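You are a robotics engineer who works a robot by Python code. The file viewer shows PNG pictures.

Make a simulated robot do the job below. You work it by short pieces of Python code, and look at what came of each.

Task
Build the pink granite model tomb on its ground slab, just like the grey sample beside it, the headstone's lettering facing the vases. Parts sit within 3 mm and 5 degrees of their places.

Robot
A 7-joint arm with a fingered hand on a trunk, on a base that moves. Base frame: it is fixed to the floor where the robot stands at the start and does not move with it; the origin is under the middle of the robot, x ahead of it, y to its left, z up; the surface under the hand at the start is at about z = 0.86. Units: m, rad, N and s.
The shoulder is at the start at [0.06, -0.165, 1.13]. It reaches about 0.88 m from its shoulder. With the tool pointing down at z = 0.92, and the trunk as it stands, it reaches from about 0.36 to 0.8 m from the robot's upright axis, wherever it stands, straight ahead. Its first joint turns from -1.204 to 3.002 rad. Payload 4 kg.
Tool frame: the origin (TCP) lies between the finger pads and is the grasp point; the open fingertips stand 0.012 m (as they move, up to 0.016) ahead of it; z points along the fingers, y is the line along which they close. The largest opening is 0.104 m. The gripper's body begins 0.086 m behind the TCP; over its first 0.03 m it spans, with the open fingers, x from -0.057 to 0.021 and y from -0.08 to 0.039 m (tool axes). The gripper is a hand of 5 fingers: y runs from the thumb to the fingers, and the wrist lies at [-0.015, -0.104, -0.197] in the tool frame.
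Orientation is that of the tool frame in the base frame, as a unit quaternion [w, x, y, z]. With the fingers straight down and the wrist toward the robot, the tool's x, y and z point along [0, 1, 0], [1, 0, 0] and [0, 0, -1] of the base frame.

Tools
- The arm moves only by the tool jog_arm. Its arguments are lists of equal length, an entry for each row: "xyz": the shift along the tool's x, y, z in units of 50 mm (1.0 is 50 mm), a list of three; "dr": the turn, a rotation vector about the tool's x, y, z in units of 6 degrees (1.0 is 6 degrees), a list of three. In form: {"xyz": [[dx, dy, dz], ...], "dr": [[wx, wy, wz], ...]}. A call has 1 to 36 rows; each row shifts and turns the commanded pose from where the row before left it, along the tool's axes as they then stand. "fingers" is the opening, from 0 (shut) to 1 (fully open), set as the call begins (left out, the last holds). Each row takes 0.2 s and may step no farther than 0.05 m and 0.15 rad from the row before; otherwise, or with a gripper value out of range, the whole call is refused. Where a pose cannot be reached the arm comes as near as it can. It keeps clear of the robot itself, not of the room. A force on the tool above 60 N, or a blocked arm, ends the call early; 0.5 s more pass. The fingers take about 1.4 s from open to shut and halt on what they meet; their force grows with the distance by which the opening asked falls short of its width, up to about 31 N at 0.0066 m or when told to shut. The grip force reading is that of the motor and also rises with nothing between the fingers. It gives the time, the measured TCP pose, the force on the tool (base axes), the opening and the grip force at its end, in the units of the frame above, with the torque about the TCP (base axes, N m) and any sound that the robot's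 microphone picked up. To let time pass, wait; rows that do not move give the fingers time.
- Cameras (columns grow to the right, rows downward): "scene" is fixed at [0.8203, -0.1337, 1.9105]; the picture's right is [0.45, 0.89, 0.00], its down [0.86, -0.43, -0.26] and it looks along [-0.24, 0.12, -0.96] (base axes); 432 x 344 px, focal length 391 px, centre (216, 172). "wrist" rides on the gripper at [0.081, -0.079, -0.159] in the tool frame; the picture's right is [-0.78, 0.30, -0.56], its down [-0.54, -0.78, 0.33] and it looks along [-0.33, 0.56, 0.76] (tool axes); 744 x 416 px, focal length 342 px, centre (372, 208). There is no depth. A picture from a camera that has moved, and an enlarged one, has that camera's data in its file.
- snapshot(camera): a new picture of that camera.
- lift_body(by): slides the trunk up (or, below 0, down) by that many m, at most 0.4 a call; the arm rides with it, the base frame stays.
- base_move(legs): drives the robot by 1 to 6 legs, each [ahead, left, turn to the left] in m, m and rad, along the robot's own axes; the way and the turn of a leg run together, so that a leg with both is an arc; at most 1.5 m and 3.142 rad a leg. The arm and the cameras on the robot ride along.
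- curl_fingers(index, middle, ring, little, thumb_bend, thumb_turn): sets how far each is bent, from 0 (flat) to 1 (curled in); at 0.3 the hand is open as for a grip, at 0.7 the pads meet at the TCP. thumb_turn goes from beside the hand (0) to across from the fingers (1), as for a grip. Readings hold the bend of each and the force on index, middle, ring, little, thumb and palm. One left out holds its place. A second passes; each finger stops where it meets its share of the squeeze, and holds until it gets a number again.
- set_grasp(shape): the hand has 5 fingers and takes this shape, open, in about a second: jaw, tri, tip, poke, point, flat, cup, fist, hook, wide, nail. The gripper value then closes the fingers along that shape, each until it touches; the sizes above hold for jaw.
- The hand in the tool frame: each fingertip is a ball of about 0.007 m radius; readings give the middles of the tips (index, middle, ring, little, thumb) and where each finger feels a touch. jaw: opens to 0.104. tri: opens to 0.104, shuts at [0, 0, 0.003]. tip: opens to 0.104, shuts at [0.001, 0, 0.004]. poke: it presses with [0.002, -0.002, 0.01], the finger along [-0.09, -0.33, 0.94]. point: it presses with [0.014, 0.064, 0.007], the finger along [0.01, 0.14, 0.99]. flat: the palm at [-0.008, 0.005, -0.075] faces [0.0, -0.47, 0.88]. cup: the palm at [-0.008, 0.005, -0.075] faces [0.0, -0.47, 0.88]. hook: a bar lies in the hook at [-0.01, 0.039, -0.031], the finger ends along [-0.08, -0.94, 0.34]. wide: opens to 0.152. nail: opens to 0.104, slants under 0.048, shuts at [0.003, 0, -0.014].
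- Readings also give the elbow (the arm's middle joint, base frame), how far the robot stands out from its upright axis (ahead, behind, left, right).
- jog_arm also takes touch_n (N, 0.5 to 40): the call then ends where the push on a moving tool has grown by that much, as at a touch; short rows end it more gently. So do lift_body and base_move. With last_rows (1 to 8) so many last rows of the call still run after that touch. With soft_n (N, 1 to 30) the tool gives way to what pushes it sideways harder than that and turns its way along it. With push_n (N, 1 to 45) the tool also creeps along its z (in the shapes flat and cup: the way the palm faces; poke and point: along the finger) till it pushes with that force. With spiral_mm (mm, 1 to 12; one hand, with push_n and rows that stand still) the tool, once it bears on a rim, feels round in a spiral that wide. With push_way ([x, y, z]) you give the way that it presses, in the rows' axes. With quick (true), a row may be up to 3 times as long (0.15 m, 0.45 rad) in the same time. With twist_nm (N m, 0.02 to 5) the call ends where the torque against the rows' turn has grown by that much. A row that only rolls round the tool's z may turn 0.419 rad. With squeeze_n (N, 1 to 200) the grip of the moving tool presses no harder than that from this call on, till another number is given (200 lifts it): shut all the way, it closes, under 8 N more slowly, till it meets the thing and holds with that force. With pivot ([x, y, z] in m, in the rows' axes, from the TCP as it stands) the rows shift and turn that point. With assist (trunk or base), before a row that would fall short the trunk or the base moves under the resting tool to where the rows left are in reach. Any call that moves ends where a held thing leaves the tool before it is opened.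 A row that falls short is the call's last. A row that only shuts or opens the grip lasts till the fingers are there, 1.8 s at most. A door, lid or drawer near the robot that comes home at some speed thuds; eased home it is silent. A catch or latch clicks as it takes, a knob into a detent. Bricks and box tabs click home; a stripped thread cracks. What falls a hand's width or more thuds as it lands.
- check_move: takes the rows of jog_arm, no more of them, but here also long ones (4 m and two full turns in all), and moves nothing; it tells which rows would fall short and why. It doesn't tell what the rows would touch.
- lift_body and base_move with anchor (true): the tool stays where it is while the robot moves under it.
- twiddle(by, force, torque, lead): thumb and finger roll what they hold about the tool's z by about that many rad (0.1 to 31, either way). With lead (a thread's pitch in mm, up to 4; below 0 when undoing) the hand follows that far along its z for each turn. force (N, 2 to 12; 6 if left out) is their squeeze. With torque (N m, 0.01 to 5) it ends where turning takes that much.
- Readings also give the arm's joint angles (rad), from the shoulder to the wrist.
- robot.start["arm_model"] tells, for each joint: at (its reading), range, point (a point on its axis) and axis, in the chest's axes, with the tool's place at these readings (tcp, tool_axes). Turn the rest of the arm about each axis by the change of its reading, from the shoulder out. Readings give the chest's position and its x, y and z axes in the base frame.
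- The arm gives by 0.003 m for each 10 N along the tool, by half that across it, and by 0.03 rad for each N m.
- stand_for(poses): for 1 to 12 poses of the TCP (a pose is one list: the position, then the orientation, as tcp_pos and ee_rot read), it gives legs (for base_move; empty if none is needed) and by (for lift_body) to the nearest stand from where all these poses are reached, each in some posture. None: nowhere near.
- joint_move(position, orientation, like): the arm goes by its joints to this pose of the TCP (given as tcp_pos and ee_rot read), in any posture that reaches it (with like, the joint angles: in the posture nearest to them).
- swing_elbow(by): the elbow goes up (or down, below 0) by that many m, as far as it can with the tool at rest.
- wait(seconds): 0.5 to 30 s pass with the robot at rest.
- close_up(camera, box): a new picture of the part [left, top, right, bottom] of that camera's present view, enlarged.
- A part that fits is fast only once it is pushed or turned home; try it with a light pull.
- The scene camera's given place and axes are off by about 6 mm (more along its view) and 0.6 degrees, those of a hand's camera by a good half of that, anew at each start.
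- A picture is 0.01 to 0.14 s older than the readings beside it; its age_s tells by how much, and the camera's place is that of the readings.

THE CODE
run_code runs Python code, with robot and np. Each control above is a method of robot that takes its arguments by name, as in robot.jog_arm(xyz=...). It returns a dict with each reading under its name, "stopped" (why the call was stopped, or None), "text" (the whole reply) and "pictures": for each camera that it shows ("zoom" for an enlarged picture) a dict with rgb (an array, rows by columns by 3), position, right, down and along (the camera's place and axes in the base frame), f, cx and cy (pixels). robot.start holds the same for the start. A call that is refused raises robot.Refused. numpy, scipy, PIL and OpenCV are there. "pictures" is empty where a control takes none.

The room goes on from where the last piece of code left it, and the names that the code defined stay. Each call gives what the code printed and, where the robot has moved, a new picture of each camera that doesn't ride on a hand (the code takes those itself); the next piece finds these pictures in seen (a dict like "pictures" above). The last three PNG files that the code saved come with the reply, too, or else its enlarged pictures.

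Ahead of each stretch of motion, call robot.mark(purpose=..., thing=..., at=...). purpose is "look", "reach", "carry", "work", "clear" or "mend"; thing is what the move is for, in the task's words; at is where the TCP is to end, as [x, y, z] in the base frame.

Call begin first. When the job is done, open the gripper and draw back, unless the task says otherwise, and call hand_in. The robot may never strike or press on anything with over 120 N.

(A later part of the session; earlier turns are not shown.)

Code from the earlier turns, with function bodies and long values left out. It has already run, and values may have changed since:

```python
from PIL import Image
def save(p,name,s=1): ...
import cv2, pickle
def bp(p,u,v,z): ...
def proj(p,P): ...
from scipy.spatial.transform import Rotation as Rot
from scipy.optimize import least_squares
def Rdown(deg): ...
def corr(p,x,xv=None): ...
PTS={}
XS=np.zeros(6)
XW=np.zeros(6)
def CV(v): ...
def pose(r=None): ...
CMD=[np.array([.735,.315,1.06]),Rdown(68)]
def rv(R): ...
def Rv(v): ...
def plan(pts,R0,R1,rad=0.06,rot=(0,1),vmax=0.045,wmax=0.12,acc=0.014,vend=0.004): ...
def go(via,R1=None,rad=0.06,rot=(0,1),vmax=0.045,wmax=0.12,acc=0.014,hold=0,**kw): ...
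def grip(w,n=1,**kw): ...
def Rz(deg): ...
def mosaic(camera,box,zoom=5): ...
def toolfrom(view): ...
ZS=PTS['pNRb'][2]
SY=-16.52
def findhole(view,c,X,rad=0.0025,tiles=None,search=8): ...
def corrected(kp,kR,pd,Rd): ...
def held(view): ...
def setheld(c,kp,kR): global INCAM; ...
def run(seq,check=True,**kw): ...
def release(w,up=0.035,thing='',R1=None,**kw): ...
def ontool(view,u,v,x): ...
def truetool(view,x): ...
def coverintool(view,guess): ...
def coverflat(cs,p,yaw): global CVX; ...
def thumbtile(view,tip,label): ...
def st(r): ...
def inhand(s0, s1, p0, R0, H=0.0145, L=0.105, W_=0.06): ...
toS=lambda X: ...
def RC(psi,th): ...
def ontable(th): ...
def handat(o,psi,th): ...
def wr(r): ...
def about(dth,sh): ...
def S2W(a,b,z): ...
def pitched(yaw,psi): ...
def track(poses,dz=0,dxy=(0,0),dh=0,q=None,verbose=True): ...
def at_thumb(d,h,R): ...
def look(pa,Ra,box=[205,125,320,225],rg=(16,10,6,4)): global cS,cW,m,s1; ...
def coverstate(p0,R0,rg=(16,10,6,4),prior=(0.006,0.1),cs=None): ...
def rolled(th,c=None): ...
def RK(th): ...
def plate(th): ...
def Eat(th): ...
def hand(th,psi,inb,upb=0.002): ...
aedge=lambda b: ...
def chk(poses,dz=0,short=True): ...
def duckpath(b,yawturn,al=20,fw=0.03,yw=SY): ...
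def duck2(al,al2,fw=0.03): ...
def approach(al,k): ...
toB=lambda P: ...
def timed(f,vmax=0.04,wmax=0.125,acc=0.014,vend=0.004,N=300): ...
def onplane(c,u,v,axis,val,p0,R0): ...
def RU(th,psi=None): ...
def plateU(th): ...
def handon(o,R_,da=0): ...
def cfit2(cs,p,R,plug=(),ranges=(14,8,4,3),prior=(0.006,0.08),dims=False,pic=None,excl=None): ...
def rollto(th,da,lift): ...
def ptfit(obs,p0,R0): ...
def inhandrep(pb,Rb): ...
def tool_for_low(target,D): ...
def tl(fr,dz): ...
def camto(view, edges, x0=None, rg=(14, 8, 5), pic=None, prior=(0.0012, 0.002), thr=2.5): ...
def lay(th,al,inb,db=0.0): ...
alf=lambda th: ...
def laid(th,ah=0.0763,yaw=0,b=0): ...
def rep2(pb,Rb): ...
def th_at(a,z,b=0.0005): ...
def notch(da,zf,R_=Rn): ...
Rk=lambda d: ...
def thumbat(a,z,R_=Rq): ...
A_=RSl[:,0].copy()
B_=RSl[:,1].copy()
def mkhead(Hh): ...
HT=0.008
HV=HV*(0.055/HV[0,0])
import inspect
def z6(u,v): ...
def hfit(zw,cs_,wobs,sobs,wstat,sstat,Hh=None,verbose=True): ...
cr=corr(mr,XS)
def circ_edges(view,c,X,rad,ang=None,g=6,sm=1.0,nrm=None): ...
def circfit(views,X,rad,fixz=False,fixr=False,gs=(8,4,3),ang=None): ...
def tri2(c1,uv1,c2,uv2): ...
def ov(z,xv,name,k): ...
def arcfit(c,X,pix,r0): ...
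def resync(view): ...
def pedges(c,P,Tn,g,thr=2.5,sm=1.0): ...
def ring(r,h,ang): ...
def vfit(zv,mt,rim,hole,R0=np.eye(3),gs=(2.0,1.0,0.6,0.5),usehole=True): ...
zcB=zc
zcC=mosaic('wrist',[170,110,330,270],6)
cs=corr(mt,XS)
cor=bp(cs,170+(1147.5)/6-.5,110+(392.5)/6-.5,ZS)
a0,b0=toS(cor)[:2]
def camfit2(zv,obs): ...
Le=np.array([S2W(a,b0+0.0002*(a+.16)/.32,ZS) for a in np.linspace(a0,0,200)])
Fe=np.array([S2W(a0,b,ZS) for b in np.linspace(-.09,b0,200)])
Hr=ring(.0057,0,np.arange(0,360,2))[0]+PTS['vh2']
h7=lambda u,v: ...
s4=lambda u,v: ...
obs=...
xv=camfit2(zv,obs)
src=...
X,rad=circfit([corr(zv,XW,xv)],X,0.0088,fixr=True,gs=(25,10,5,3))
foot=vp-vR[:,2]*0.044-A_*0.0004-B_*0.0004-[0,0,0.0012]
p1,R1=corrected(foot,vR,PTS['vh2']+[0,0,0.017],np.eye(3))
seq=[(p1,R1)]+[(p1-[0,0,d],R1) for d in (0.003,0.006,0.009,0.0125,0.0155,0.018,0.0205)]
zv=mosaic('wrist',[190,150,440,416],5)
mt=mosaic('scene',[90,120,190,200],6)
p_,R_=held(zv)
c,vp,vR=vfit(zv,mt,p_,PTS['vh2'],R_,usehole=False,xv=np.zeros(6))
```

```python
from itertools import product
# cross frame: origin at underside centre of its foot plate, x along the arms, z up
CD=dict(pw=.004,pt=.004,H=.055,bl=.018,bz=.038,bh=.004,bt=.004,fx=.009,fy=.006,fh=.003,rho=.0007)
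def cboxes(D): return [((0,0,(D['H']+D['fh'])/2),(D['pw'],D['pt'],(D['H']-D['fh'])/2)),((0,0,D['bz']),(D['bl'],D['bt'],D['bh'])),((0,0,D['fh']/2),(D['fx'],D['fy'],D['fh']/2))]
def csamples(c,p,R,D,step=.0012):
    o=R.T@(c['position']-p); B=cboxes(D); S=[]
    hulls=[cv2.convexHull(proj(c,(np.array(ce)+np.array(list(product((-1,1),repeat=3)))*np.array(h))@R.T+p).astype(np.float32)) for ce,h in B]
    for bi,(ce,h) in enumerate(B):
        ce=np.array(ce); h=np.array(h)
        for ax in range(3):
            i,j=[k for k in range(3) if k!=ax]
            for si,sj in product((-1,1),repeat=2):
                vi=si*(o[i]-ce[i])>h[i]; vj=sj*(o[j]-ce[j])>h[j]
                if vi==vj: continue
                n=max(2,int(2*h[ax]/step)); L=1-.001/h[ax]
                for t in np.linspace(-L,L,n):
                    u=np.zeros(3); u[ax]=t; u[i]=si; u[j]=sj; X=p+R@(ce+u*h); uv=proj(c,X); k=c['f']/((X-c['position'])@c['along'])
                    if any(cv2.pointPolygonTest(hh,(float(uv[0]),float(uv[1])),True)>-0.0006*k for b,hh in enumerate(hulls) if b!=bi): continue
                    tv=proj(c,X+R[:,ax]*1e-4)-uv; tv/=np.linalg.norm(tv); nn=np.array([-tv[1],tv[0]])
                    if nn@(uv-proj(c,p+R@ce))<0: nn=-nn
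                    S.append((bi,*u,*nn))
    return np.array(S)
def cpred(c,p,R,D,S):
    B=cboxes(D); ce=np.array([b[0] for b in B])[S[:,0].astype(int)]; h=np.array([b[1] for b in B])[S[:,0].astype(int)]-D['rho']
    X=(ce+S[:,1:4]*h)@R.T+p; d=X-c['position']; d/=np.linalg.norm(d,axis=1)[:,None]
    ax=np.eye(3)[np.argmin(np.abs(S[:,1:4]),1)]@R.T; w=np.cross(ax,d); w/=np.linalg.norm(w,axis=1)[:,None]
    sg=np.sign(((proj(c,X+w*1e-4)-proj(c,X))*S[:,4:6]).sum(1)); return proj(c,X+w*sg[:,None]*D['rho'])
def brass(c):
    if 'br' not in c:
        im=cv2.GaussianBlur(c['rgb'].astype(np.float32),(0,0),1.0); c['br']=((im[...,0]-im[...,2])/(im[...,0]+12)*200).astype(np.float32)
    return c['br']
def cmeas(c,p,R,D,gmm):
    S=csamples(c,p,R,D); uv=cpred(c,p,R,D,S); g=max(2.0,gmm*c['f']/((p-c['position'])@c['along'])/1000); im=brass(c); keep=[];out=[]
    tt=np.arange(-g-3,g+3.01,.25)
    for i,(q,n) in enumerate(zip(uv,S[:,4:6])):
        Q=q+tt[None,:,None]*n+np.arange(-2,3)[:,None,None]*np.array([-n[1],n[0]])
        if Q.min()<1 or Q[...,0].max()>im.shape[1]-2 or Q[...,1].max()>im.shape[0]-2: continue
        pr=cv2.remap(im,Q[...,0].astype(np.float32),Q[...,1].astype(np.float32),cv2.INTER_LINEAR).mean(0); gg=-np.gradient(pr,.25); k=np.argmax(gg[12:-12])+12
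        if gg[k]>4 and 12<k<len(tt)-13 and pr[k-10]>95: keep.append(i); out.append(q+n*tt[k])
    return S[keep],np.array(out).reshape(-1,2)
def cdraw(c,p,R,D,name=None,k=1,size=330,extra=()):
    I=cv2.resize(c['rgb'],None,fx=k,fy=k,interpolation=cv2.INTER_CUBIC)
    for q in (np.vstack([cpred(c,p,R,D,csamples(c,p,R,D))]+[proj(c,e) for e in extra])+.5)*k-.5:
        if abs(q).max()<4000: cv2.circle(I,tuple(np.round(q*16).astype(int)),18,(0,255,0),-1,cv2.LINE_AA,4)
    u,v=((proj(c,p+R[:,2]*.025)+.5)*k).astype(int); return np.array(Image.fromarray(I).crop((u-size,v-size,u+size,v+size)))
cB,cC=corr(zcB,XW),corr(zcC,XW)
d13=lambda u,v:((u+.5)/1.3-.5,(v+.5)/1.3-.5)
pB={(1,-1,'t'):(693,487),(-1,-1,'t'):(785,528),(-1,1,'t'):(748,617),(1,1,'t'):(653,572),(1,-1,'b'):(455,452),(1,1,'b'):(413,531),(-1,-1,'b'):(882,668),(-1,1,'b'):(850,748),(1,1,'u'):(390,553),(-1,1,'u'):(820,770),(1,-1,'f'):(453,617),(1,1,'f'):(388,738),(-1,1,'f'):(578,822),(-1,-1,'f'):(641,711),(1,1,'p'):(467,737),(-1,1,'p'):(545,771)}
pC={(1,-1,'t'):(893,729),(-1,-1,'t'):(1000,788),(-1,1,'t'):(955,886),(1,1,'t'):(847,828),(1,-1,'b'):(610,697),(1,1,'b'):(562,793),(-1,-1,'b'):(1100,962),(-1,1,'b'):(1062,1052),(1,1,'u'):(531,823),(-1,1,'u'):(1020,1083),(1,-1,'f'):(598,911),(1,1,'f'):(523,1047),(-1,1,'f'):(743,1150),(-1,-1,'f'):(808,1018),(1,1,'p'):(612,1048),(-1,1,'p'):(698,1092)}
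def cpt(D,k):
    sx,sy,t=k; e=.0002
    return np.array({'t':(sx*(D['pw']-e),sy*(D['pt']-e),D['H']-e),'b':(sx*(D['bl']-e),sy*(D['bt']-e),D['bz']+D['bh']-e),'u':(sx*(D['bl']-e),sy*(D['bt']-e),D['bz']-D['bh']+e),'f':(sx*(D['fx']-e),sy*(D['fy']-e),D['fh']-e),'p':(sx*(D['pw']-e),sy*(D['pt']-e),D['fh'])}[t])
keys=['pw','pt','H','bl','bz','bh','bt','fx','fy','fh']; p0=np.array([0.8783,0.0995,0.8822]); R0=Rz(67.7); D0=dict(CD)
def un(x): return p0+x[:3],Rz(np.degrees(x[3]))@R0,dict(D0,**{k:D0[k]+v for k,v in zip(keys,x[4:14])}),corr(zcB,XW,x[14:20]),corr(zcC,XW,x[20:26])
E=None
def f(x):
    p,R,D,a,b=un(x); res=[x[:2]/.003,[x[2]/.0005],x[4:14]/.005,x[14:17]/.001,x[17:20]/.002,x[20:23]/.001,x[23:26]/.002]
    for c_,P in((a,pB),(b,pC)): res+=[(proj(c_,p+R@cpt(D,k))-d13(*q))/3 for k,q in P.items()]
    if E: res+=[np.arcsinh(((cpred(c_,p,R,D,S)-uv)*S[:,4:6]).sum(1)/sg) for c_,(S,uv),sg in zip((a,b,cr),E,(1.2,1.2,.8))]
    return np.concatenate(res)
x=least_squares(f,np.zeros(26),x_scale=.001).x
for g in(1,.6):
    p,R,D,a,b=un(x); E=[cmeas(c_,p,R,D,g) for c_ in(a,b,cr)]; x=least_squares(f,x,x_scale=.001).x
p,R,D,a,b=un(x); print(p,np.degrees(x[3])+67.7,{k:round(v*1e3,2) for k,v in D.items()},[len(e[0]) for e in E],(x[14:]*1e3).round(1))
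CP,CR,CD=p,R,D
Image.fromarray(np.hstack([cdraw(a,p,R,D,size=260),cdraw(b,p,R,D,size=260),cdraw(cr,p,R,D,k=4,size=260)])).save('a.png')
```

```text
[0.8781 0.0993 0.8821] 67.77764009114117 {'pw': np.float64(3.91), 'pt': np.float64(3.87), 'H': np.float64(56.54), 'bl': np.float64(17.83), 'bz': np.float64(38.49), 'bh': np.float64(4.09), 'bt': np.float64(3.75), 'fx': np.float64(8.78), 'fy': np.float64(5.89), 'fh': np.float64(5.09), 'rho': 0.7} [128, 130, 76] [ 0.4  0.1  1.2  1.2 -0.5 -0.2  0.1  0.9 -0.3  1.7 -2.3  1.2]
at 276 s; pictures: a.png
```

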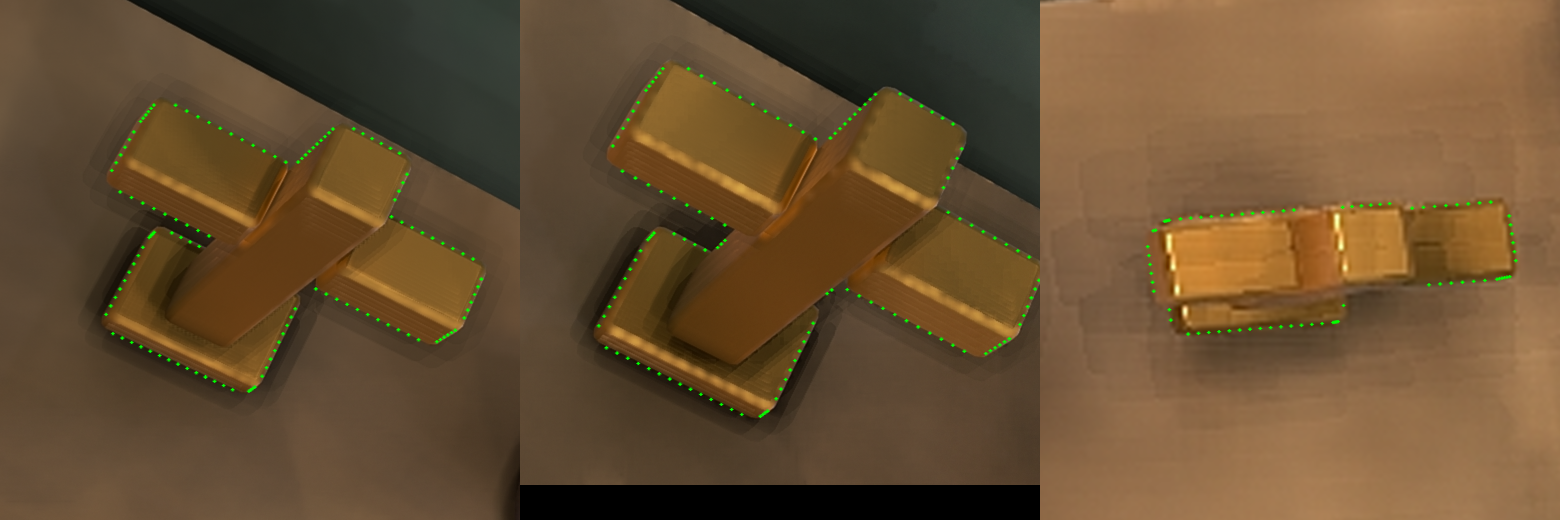

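```python
resync(zv)
r=release(0.46,0.036,'vase')
Rg=Rdown(67.78-90); hov=np.r_[CP[:2],0.951]
robot.mark(purpose='reach',thing='cross',at=[hov[0],hov[1],0.924])
p0=CMD[0].copy(); d=hov-p0; d[2]=0; d/=np.linalg.norm(d)
r=go([p0+d*0.06+[0,0,0.035],np.r_[hov[:2]-0.005*d[:2],1.005],hov],Rg,rad=0.045,rot=(0.05,0.85),fingers=0.34)
zc=mosaic('wrist',[280,200,420,340],6); 
def cfit(zc,p,R,sc=None,xv=None,gs=(3,2,1,.6,.5),rotp=.05,camp=None,stat=None):
    x=np.zeros(12); xv=np.zeros(6) if xv is None else xv; br=brass(dict(zc)); p0,R0=p.copy(),R.copy()
    def un(x): c=corr(zc,XW,xv+x[6:]); c['br']=br; return c,p0+x[:3],Rv(x[3:6])@R0
    for g in gs:
        c,p,R=un(x); E=[cmeas(c,p,R,CD,g)]+([cmeas(sc,p,R,CD,g)] if sc else [])
        def f(x):
            c,p,R=un(x); res=[x[:3]/.005,x[3:6]/rotp,x[6:9]/(camp[0] if camp else 1e-5),x[9:]/(camp[1] if camp else 1e-5)]
            for c_,(S,uv),sg in zip((c,sc),E,(1.5,.8)):
                if len(S): e=((cpred(c_,p,R,CD,S)-uv)*S[:,4:6]).sum(1)/sg; res.append(np.sign(e)*np.sqrt(np.log1p(e*e)))
            if stat: res.append(stat(c))
            return np.concatenate(res)
        s=least_squares(f,x,x_scale=.001); x=s.x
    c,p,R=un(x); sd=np.sqrt(np.diag(np.linalg.inv(s.jac.T@s.jac)))
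    print('cross',p.round(4),'ypr',Rot.from_matrix(R).as_euler('ZYX',degrees=True).round(2),'n',[len(e[0]) for e in E],'mad',[np.median(abs(((cpred(c_,p,R,CD,S)-uv)*S[:,4:6]).sum(1))).round(2) for c_,(S,uv) in zip((c,sc),E) if len(S)],'sd',(sd[:6]*1e3).round(1),'cam',((xv+x[6:])*1e3).round(1))
    return c,p,R
c,cp,cR=cfit(zc,CP,CR,rotp=.005); Image.fromarray(cdraw(c,cp,cR,CD,size=400)).save('a.png')
tp,tR=toolfrom(zc); print(pose()[0],tp,'bar in tool',tR.T@(cp+cR[:,2]*CD['bz']-tp))
mt=mosaic('scene',[78,140,178,290],6); ct=corr(mt,XS); save(mt,'b.png',1.5)
for n in('vh1','vh2'):
    Xh,rh=circfit([ct],PTS[n]+[0,0,.0445],0.0088,fixz=True,gs=(25,12,10)); q=Xh-PTS[n]; print(n,q@A_*1e3,q@B_*1e3)
```

```text
tcp_pos [0.4238, -0.1891, 0.9523]; ee_rot [0.011, 0.998, -0.059, 0.011]; contact_force [-0.3, 0.5, 0.2]; torque [0.03, 0.0, -0.02]; gripper_width 0.0482; grip_force 0.0; joint angles [1.571, 1.312, -1.972, 2.457, 0.827, -1.843, 2.48]; elbow [0.1898, -0.2782, 1.2343]; stopped None; 
rows 4 t 278.6 err mm [-0.2 -1.4 -1.4] mrad [ 0.2 -0.3  0.5] mean None
tcp_pos [0.8798, 0.1015, 0.9466]; ee_rot [0.0, 0.83, 0.557, -0.004]; contact_force [-0.7, 1.1, 0.3]; torque [0.01, -0.02, 0.01]; gripper_width 0.0362; grip_force 0.1; joint angles [1.538, 0.037, -1.815, 1.182, 0.984, -1.122, 1.356]; elbow [0.5362, -0.067, 1.2217]; stopped None; 
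rows 17 t 282.6 err mm [ 1.7  2.2 -4.4] mrad [-4.5  6.6 -0.9] mean None
cross [0.8762 0.099  0.8817] ypr [67.77  0.14 -0.1 ] n [127] mad [np.float64(0.48)] sd [0.1 0.2 0.3 1.8 1.2 2.2] cam [0. 0. 0. 0. 0. 0.]
[0.8798 0.1015 0.9466] [0.877  0.1015 0.9472] bar in tool [-0.0023  0.0002  0.027 ]
circle [ 0.3967 -0.2865  0.9231] 0.0088 [45] mad 0.17
vh1 -0.23601092559998402 0.29422636607770725
circle [ 0.4266 -0.1862  0.9231] 0.0088 [45] mad 0.08
vh2 -0.6462601282446288 0.9714506017518253
at 283 s; pictures: scene, a.png, b.png
```

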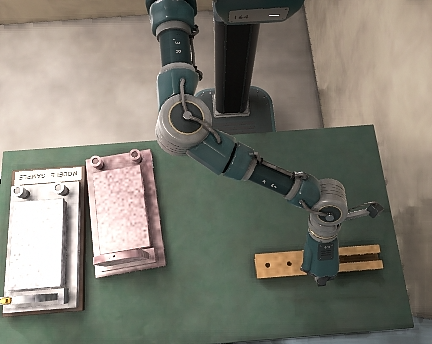

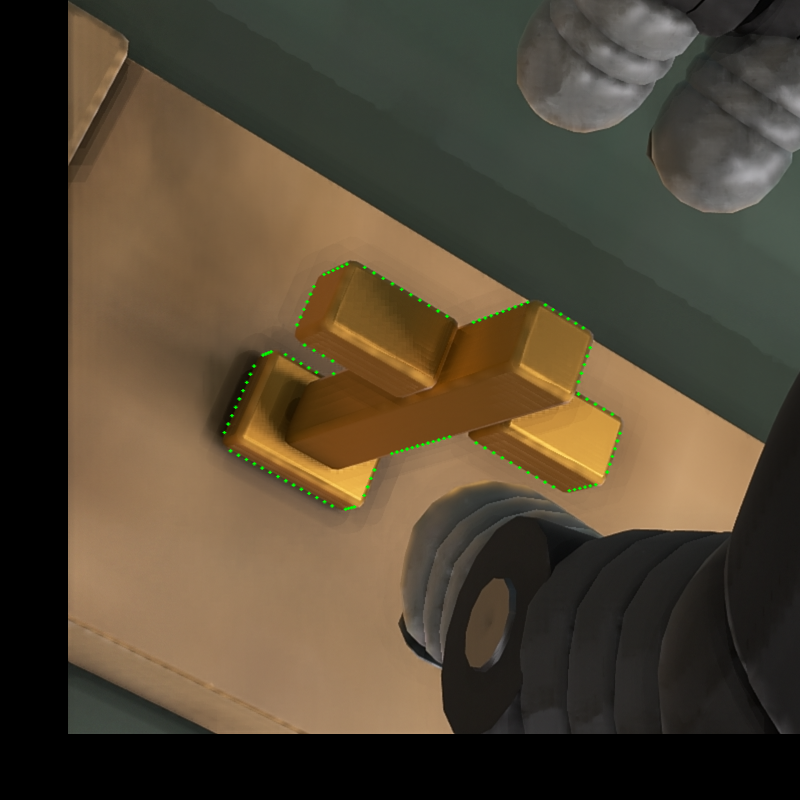

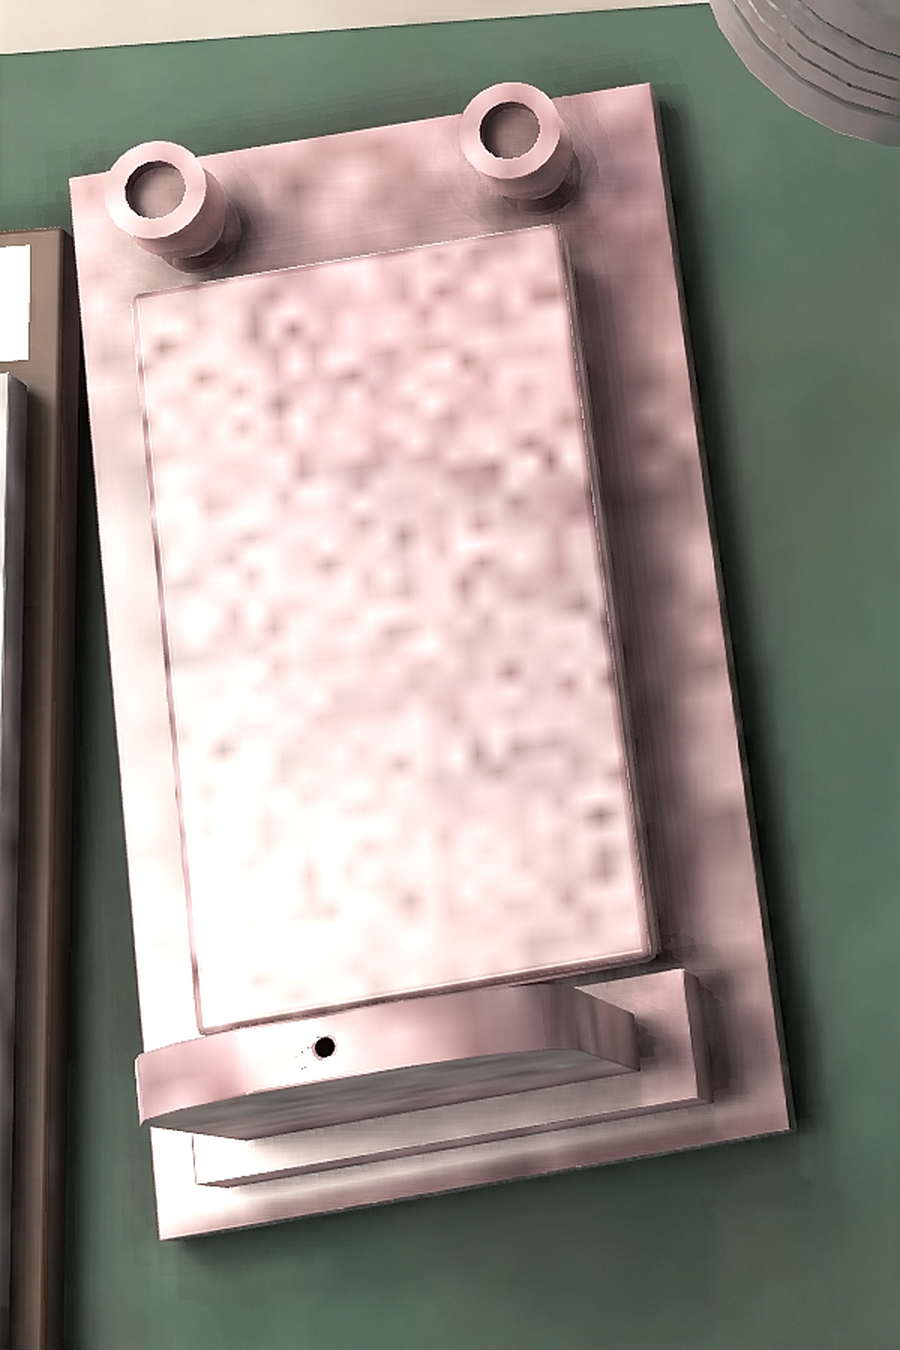

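```python
resync(zc)
Rg=Rdown(67.78-90)
bar=cp+cR[:,2]*CD['bz']; tgt=CMD[0]+(bar-tp)+np.array([0,0,0.0034])+Rg[:,1]*0.0005
robot.mark(purpose='reach',thing='cross',at=tgt.tolist())
Rg2=Rv(rv(Rg@CMD[1].T)*0.6)@CMD[1]
r=go([tgt],Rg2,vmax=0.012,acc=0.007)
zc=mosaic('wrist',[290,180,430,320],6)
c,cp,cR=cfit(zc,cp,CR,rotp=.005); Image.fromarray(cdraw(c,cp,cR,CD,size=400)).save('a.png')
tp,tR=toolfrom(zc); print(pose()[0],tp,'bar in tool',tR.T@(cp+cR[:,2]*CD['bz']-tp)); print(r['fingertips'])
```

```text
tcp_pos [0.88, 0.0982, 0.9243]; ee_rot [0.001, 0.831, 0.557, 0.002]; contact_force [-0.1, -0.5, -0.1]; torque [0.02, -0.05, -0.01]; gripper_width 0.0362; grip_force 0.0; joint angles [1.497, 0.042, -1.827, 1.169, 0.939, -1.087, 1.377]; elbow [0.5308, -0.0663, 1.2082]; stopped None; 
rows 3 t 283.7 err mm [ 2.  -0.7  1. ] mrad [ 2.8 -7.1 -1.8] mean None
cross [0.8782 0.0989 0.8806] ypr [67.76  0.07 -0.07] n [130] mad [np.float64(0.6)] sd [0.1 0.1 0.3 1.7 1.2 2.2] cam [-0.  0.  0.  0.  0.  0.]
[0.88   0.0982 0.9243] [0.8796 0.0978 0.9237] bar in tool [ 0.0005 -0.0018  0.0046]
[[0.0083, 0.0249, 0.0045], [-0.0083, 0.0254, 0.0044], [-0.0249, -0.0061, -0.0565], [-0.0371, -0.008, -0.0622], [0.0002, -0.0268, 0.0027]]
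at 284 s; pictures: scene, a.png
```

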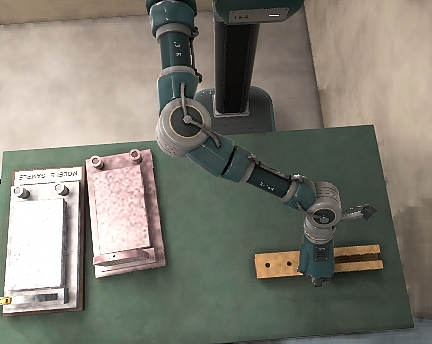

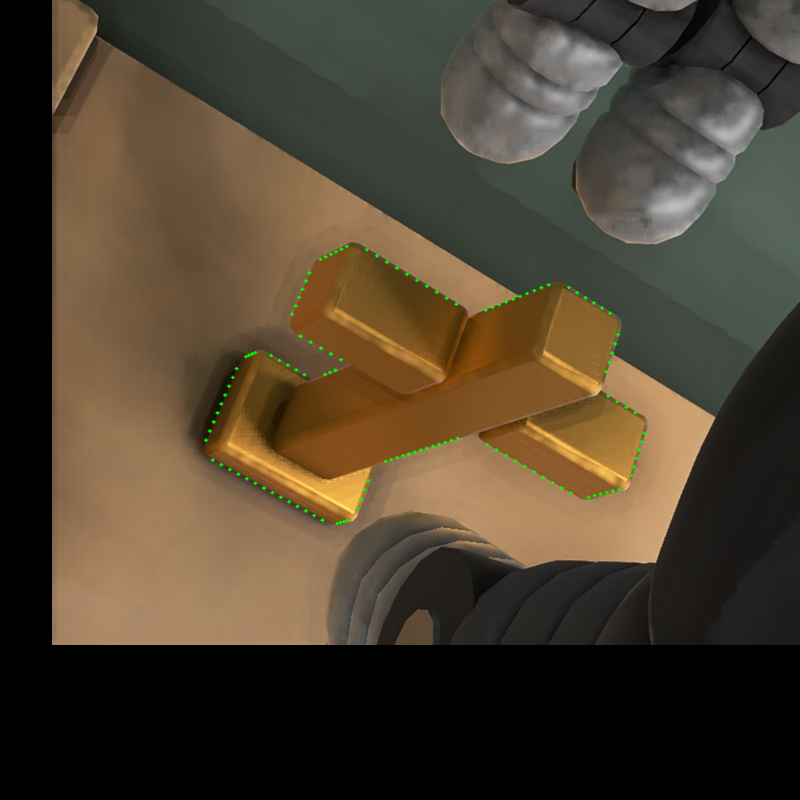

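```python
r=grip(0.0,1,squeeze_n=9); print(r.get('touch'))
zc=mosaic('wrist',[290,180,430,320],6)
c,cp,cR=cfit(zc,cp,CR); Image.fromarray(cdraw(c,cp,cR,CD,size=400)).save('a.png')
tp,tR=toolfrom(zc); print(pose()[0],tp,'bar in tool',tR.T@(cp+cR[:,2]*CD['bz']-tp))
```

```text
tcp_pos [0.88, 0.0977, 0.9244]; ee_rot [0.001, 0.831, 0.557, 0.002]; contact_force [-0.5, -0.4, -1.4]; gripper_width 0.0042; grip_force 8.9; finger forces [4.4, 4.7, 0.0, 0.0, 9.1, 0.1]; fingertips [[0.009, 0.0072, 0.004], [-0.0091, 0.007, 0.0032], [-0.0251, -0.0065, -0.0589], [-0.0354, -0.0076, -0.0668], [0.0002, -0.0111, 0.0029]]; stopped None; 
[[0.0093, 0.0022, 0.0046], [-0.0089, 0.0023, 0.0045], None, None, [-0.0003, -0.0057, 0.0023]]
cross [0.8776 0.0992 0.8809] ypr [64.68  0.03  1.87] n [95] mad [np.float64(0.68)] sd [0.1 0.2 0.4 2.2 1.6 3.9] cam [ 0. -0. -0. -0. -0.  0.]
[0.88   0.0977 0.9244] [0.8796 0.0974 0.924 ] bar in tool [ 0.0009 -0.0013  0.0046]
at 286 s; pictures: scene, a.png
```

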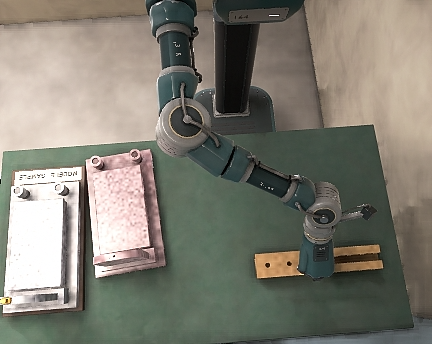

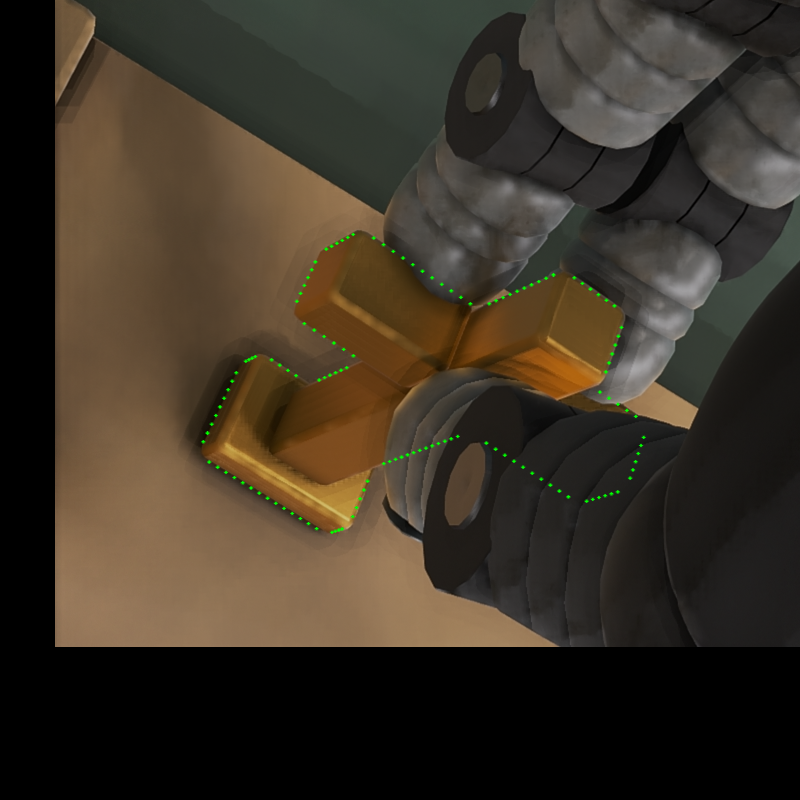

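```python
resync(zc); setheld(c,cp,cR)
RdC=Rz(SY+90-0.1); TOP=PTS['top']
kp=cp+(CMD[0]-tp)
pe,Re=corrected(kp,cR,TOP+[0,0,0.025],RdC)
robot.mark(purpose='carry',thing='cross',at=(pe-[0,0,0.025]).tolist())
p0=CMD[0].copy()
seq=[(p0+[0,0,d],CMD[1].copy()) for d in (0.003,0.008,0.015)]
pts=[p0+[0,0,0.015],p0+[0,0,0.075],pe+[0,0,0.04],pe]
seq+=plan(pts,CMD[1],Re,0.04,(0.1,0.85),0.045,0.12,0.012)
print(len(seq)); print([np.round(toS(q[0]),3).tolist() for q in seq[-7:]])
r=run(seq); print(r.get('touch'))
zc=mosaic('wrist',[240,190,430,350],6); save(zc,'b.png',1.2)
mt=mosaic('scene',[70,225,175,290],6); save(mt,'c.png',2.2)
p_,R_=held(zc); c,cp,cR=cfit(zc,p_,R_); Image.fromarray(cdraw(c,cp,cR,CD,size=400,extra=[ring(.0024,0,np.arange(0,360,30))[0]+TOP])).save('a.png')
```

```text
19
[[0.163, 0.16, 1.093], [0.155, 0.119, 1.105], [0.148, 0.078, 1.118], [0.141, 0.039, 1.131], [0.135, 0.009, 1.131], [0.134, 0.0, 1.113], [0.134, -0.0, 1.103]]
tcp_pos [0.6654, -0.315, 1.1045]; ee_rot [0.015, 0.789, 0.614, 0.008]; contact_force [-0.3, 0.3, 0.0]; torque [0.0, 0.03, 0.0]; gripper_width 0.0038; grip_force 9.3; joint angles [1.759, 1.171, -1.642, 1.578, 1.449, -1.016, 0.3]; elbow [0.236, -0.278, 1.2665]; stopped None; 
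rows 19 t 290.8 err mm [-2.3 -0.5  1.2] mrad [-5.6  4.6 -5.1] mean None
[[0.0088, 0.0039, 0.0046], [-0.008, 0.0012, 0.0021], None, None, [0.0003, -0.005, 0.0028]]
cross [ 0.6652 -0.3138  1.0609] ypr [71.41  0.23 -0.4 ] n [74] mad [np.float64(0.37)] sd [0.2 0.3 0.5 2.5 2.1 4.4] cam [-0.  0.  0.  0.  0.  0.]
at 291 s; pictures: scene, b.png, c.png, a.png
```

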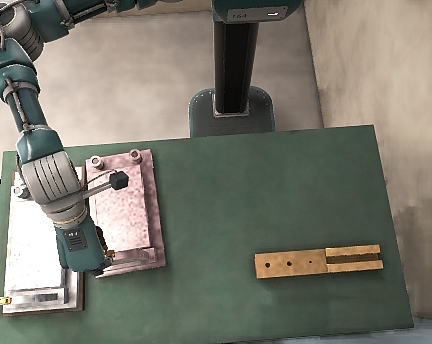

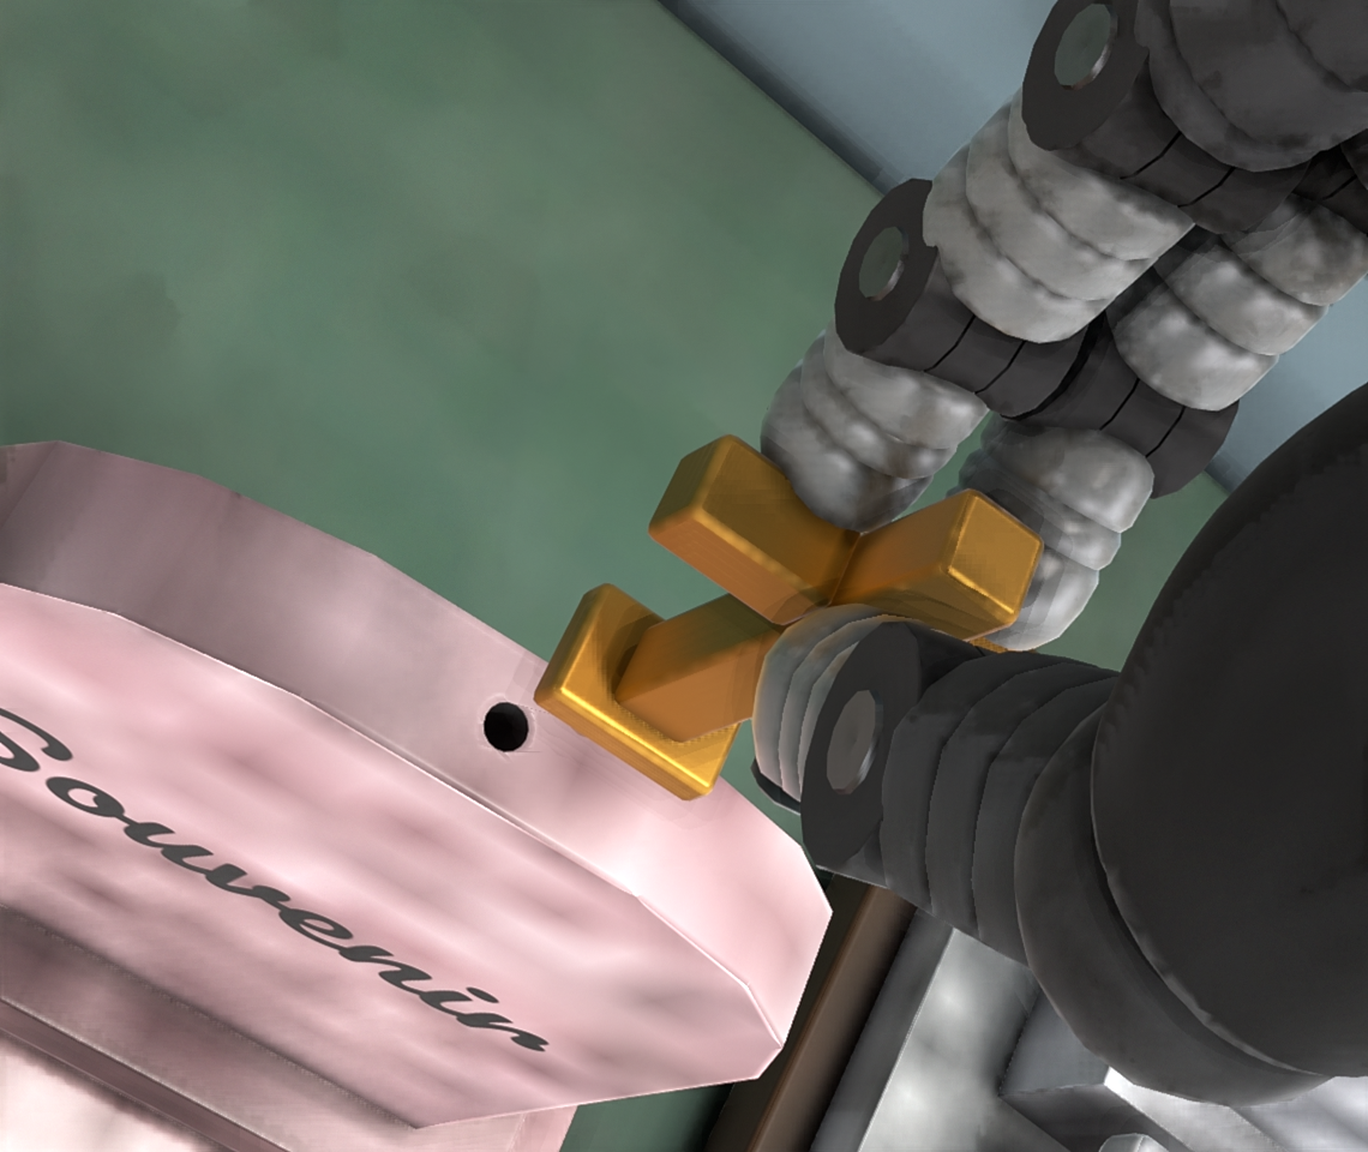

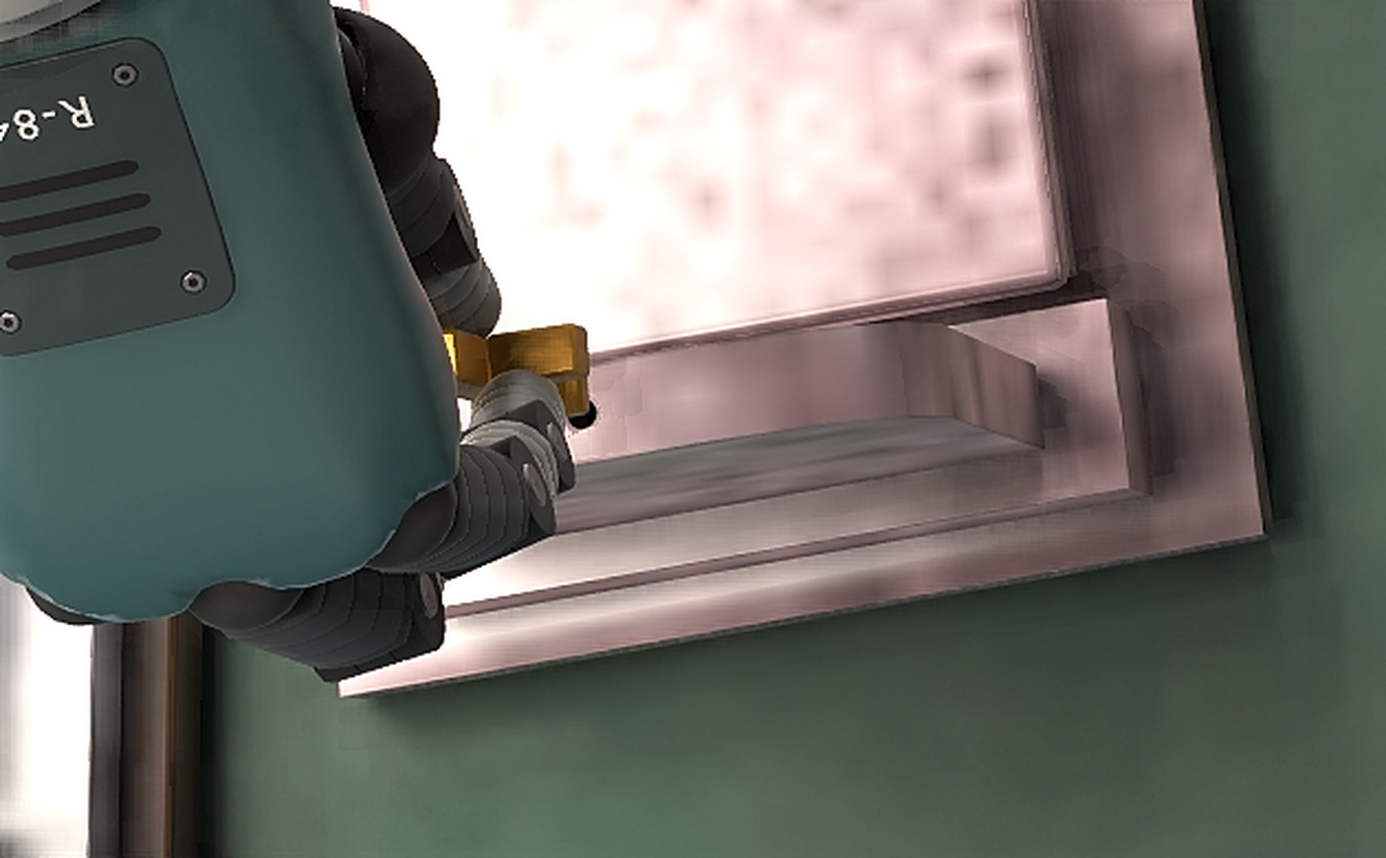

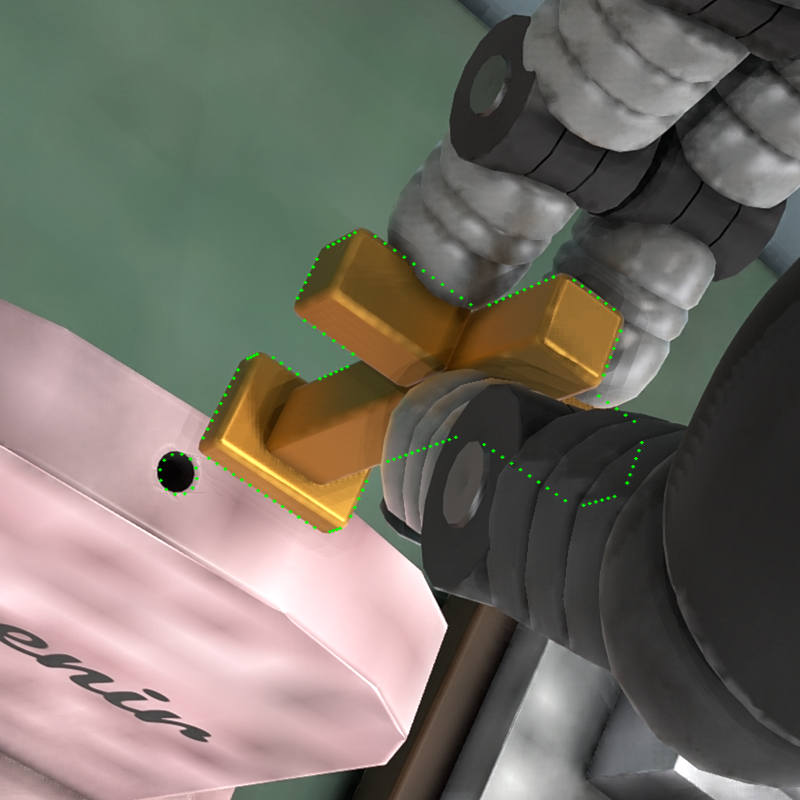

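```python
d12=lambda u,v:((u+.5)/1.2-.5,(v+.5)/1.2-.5)
RS_=Rz(SY+90-0.1)
hv=lambda s,i,f: TOP+RS_@np.array([s*HV[i,0],f*HT,HV[i,1]])
def mkstat(zc,pts):
    hu=findhole(zc,corr(zc,XW),TOP,.0024,search=20); print('hole px',np.round(hu,1))
    return lambda c: np.concatenate([(proj(c,TOP)-hu)/0.5]+[(proj(c,X)-uv)/sg for X,uv,sg in pts])
pts=[(hv(1,2,1),d12(117,613),4),(hv(-1,3,1),d12(640,897),4),(hv(-1,2,1),d12(748,986),3),(hv(-1,1,1),d12(781,1047),3),(hv(-1,0,1),d12(760,1077),3),(hv(1,1,-1),d12(60,441),3),(hv(1,2,-1),d12(203,474),3),(hv(1,3,-1),d12(373,553),4),(hv(-1,2,-1),d12(831,911),3)]
stat=mkstat(zc,pts); sc=corr(mt,XS)
def rep(cp,cR):
    for nm,d in(('foot',0),('peg',.009)):
        q=cp-cR[:,2]*d-TOP; print(nm,'along,across,up mm',np.round([q@A_*1e3,q@B_*1e3,q[2]*1e3],1))
    print('ypr rel',Rot.from_matrix(RS_.T@cR).as_euler('ZYX',degrees=True).round(2))
c,cp1,cR1=cfit(zc,cp,cR,gs=(1,.6,.5),camp=(.0012,.002),stat=stat); rep(cp1,cR1); print(stat(c).round(1))
c,cp,cR=cfit(zc,cp1,cR1,sc=sc,gs=(1.5,1,.6,.5),camp=(.0012,.002),stat=stat); rep(cp,cR); print(stat(c).round(1))
hr=[ring(.0024,0,np.arange(0,360,30))[0]+TOP]
Image.fromarray(np.hstack([cdraw(c,cp,cR,CD,size=350,extra=hr),cdraw(sc,cp,cR,CD,k=6,size=350,extra=hr)])).save('a.png')
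```

```text
hole px [421.2 605.3]
cross [ 0.6654 -0.3146  1.0598] ypr [71.57  0.18 -0.43] n [74] mad [np.float64(0.34)] sd [0.2 0.4 0.8 3.1 2.9 4.7] cam [ 0.2 -0.9 -1.2  1.4 -0.3  3.9]
foot along,across,up mm [-1.  -1.5 24.7]
peg along,across,up mm [-0.9 -1.6 15.7]
ypr rel [-1.48  0.18 -0.43]
[  1.6   2.1  -0.5  -0.1  -0.2   1.   -0.1   1.2   0.4   1.9  -0.3   2.1  -1.1  -1.2  -0.9  -0.5  -0.1  -0.2  -7.9 -17.3]
cross [ 0.6654 -0.3145  1.0598] ypr [71.62  0.18 -0.44] n [74, 3] mad [np.float64(0.35), np.float64(0.06)] sd [0.2 0.3 0.8 2.8 2.8 4.6] cam [ 0.2 -0.9 -1.2  1.2 -0.2  3.8]
foot along,across,up mm [-1.  -1.5 24.7]
peg along,across,up mm [-0.9 -1.5 15.7]
ypr rel [-1.42  0.18 -0.44]
[  1.7   2.1  -0.5  -0.1  -0.2   1.   -0.1   1.2   0.4   1.9  -0.3   2.1  -1.   -1.2  -0.9  -0.5  -0.1  -0.2  -7.9 -17.3]
at 291 s; pictures: a.png
```

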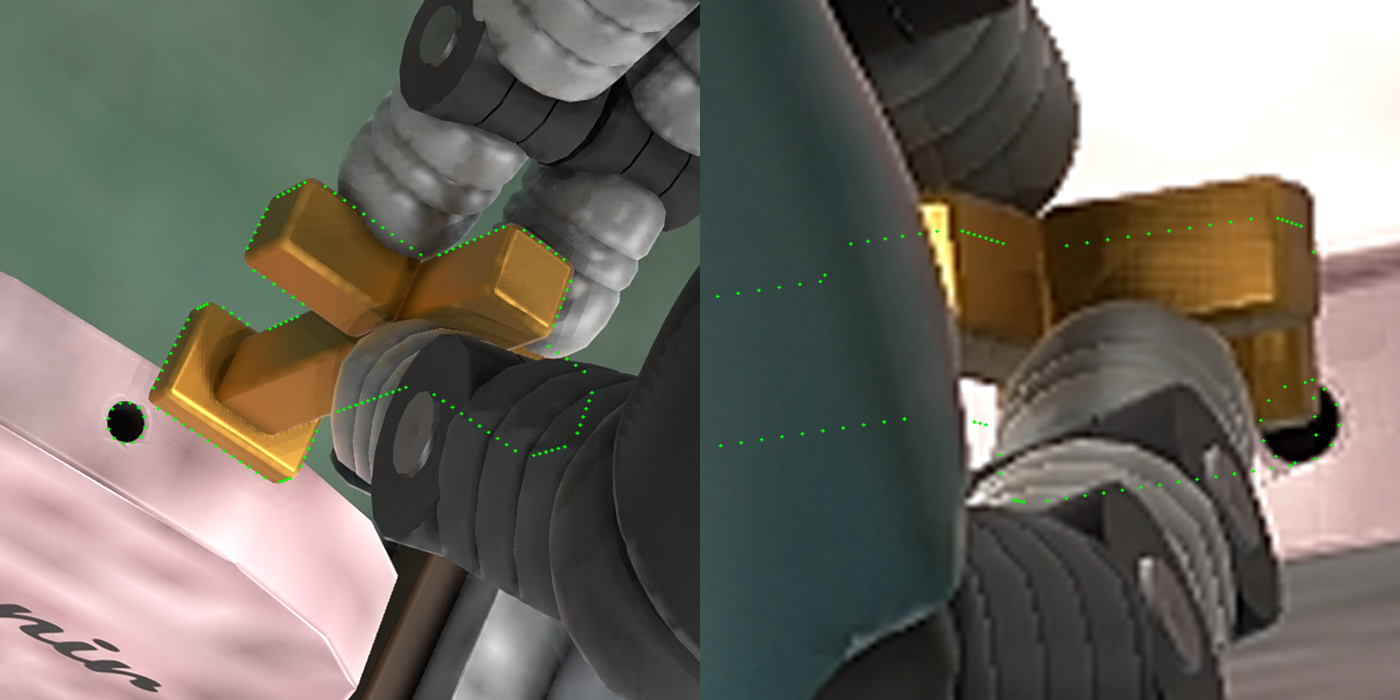

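```python
pts=pts[:-1]; stat=mkstat(zc,pts)
c,cp1,cR1=cfit(zc,cp,cR,gs=(1,.6,.5),camp=(.0012,.002),stat=stat); rep(cp1,cR1); print(stat(c).round(1))
d=c['position']-cp1; d/=d[2]
c,cp2,cR2=cfit(zc,cp1+d*0.004,cR1,sc=sc,gs=(1.2,1,.6,.5),camp=(.0012,.002),stat=stat); rep(cp2,cR2); print(stat(c).round(1))
Image.fromarray(np.hstack([cdraw(c,cp2,cR2,CD,size=350,extra=hr),cdraw(sc,cp2,cR2,CD,k=6,size=350,extra=hr)])).save('a.png')
print(toS(c['position']),toS(sc['position']))
```

```text
hole px [421.2 605.3]
cross [ 0.6648 -0.3139  1.0616] ypr [71.37  0.2  -0.38] n [74] mad [np.float64(0.38)] sd [0.2 0.4 0.8 3.1 2.8 4.7] cam [-0.4 -0.1  0.7  0.7  0.1 -0.6]
foot along,across,up mm [-1.8 -1.  26.5]
peg along,across,up mm [-1.7 -1.1 17.5]
ypr rel [-1.68  0.2  -0.38]
[ 0.5 -0.1 -0.1  0.1 -0.4  0.3 -0.6 -0.1 -0.1  0.4 -0.8  0.5 -0.6 -0.5 -0.6  0.1 -0.1 -0.1]
cross [ 0.6643 -0.3131  1.0634] ypr [71.1   0.33 -0.78] n [74, 34] mad [np.float64(0.37), np.float64(0.31)] sd [0.1 0.1 0.3 2.1 2.1 4.1] cam [-0.7  0.1  1.4  1.2 -1.5 -0.5]
foot along,across,up mm [-2.5 -0.5 28.3]
peg along,across,up mm [-2.4 -0.5 19.3]
ypr rel [-1.94  0.33 -0.78]
[ 0.3 -0.4  0.2  0.2 -0.5  0.1 -0.8 -0.3 -0.3  0.2 -0.9  0.3 -0.3 -0.2 -0.5  0.3 -0.1  0. ]
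[0.0431 0.076  1.2626] [0.2246 0.2163 1.9065]
at 291 s; pictures: a.png
```

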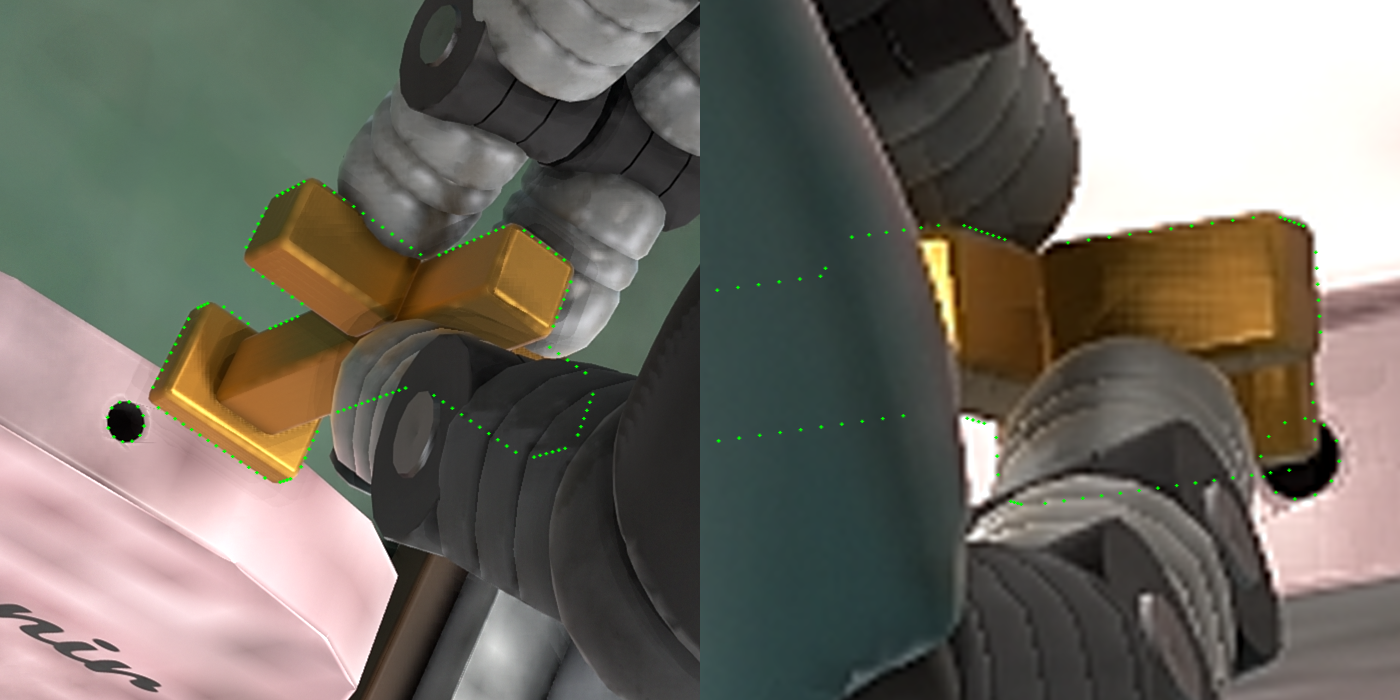

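```python
cp,cR=cp2-A_*0.0001,Rv(rv(cR1@cR2.T)*0.4)@cR2; setheld(c,cp,cR)
pe,Re=corrected(cp,cR,TOP+[0,0,0.0145],RS_)
r=go([pe],Re,vmax=0.008,acc=0.004,hold=1)
zc=mosaic('wrist',[240,190,430,350],6); save(zc,'b.png',1.2)
mt=mosaic('scene',[70,225,175,290],6); sc=corr(mt,XS)
p_,R_=held(zc); rep(p_,R_)
c=corr(zc,XW)
Image.fromarray(np.hstack([cdraw(c,p_,R_,CD,size=350,extra=hr),cdraw(sc,p_,R_,CD,k=6,size=350,extra=hr)])).save('a.png')
```

```text
tcp_pos [0.6713, -0.3159, 1.0899]; ee_rot [0.009, 0.778, 0.629, 0.009]; contact_force [-0.1, -0.8, -0.2]; torque [0.0, -0.01, 0.0]; gripper_width 0.0038; grip_force 8.7; joint angles [1.798, 1.15, -1.723, 1.539, 1.511, -0.974, 0.239]; elbow [0.242, -0.2773, 1.2659]; stopped None; 
rows 4 t 291.8 err mm [ 0.6 -0.9  0.5] mrad [-3.6  1.7  0.2] mean None
foot along,across,up mm [ 2.9 -0.6 12.2]
peg along,across,up mm [ 2.9 -0.6  3.2]
ypr rel [ 0.34 -0.02  0.18]
at 292 s; pictures: scene, b.png, a.png
```

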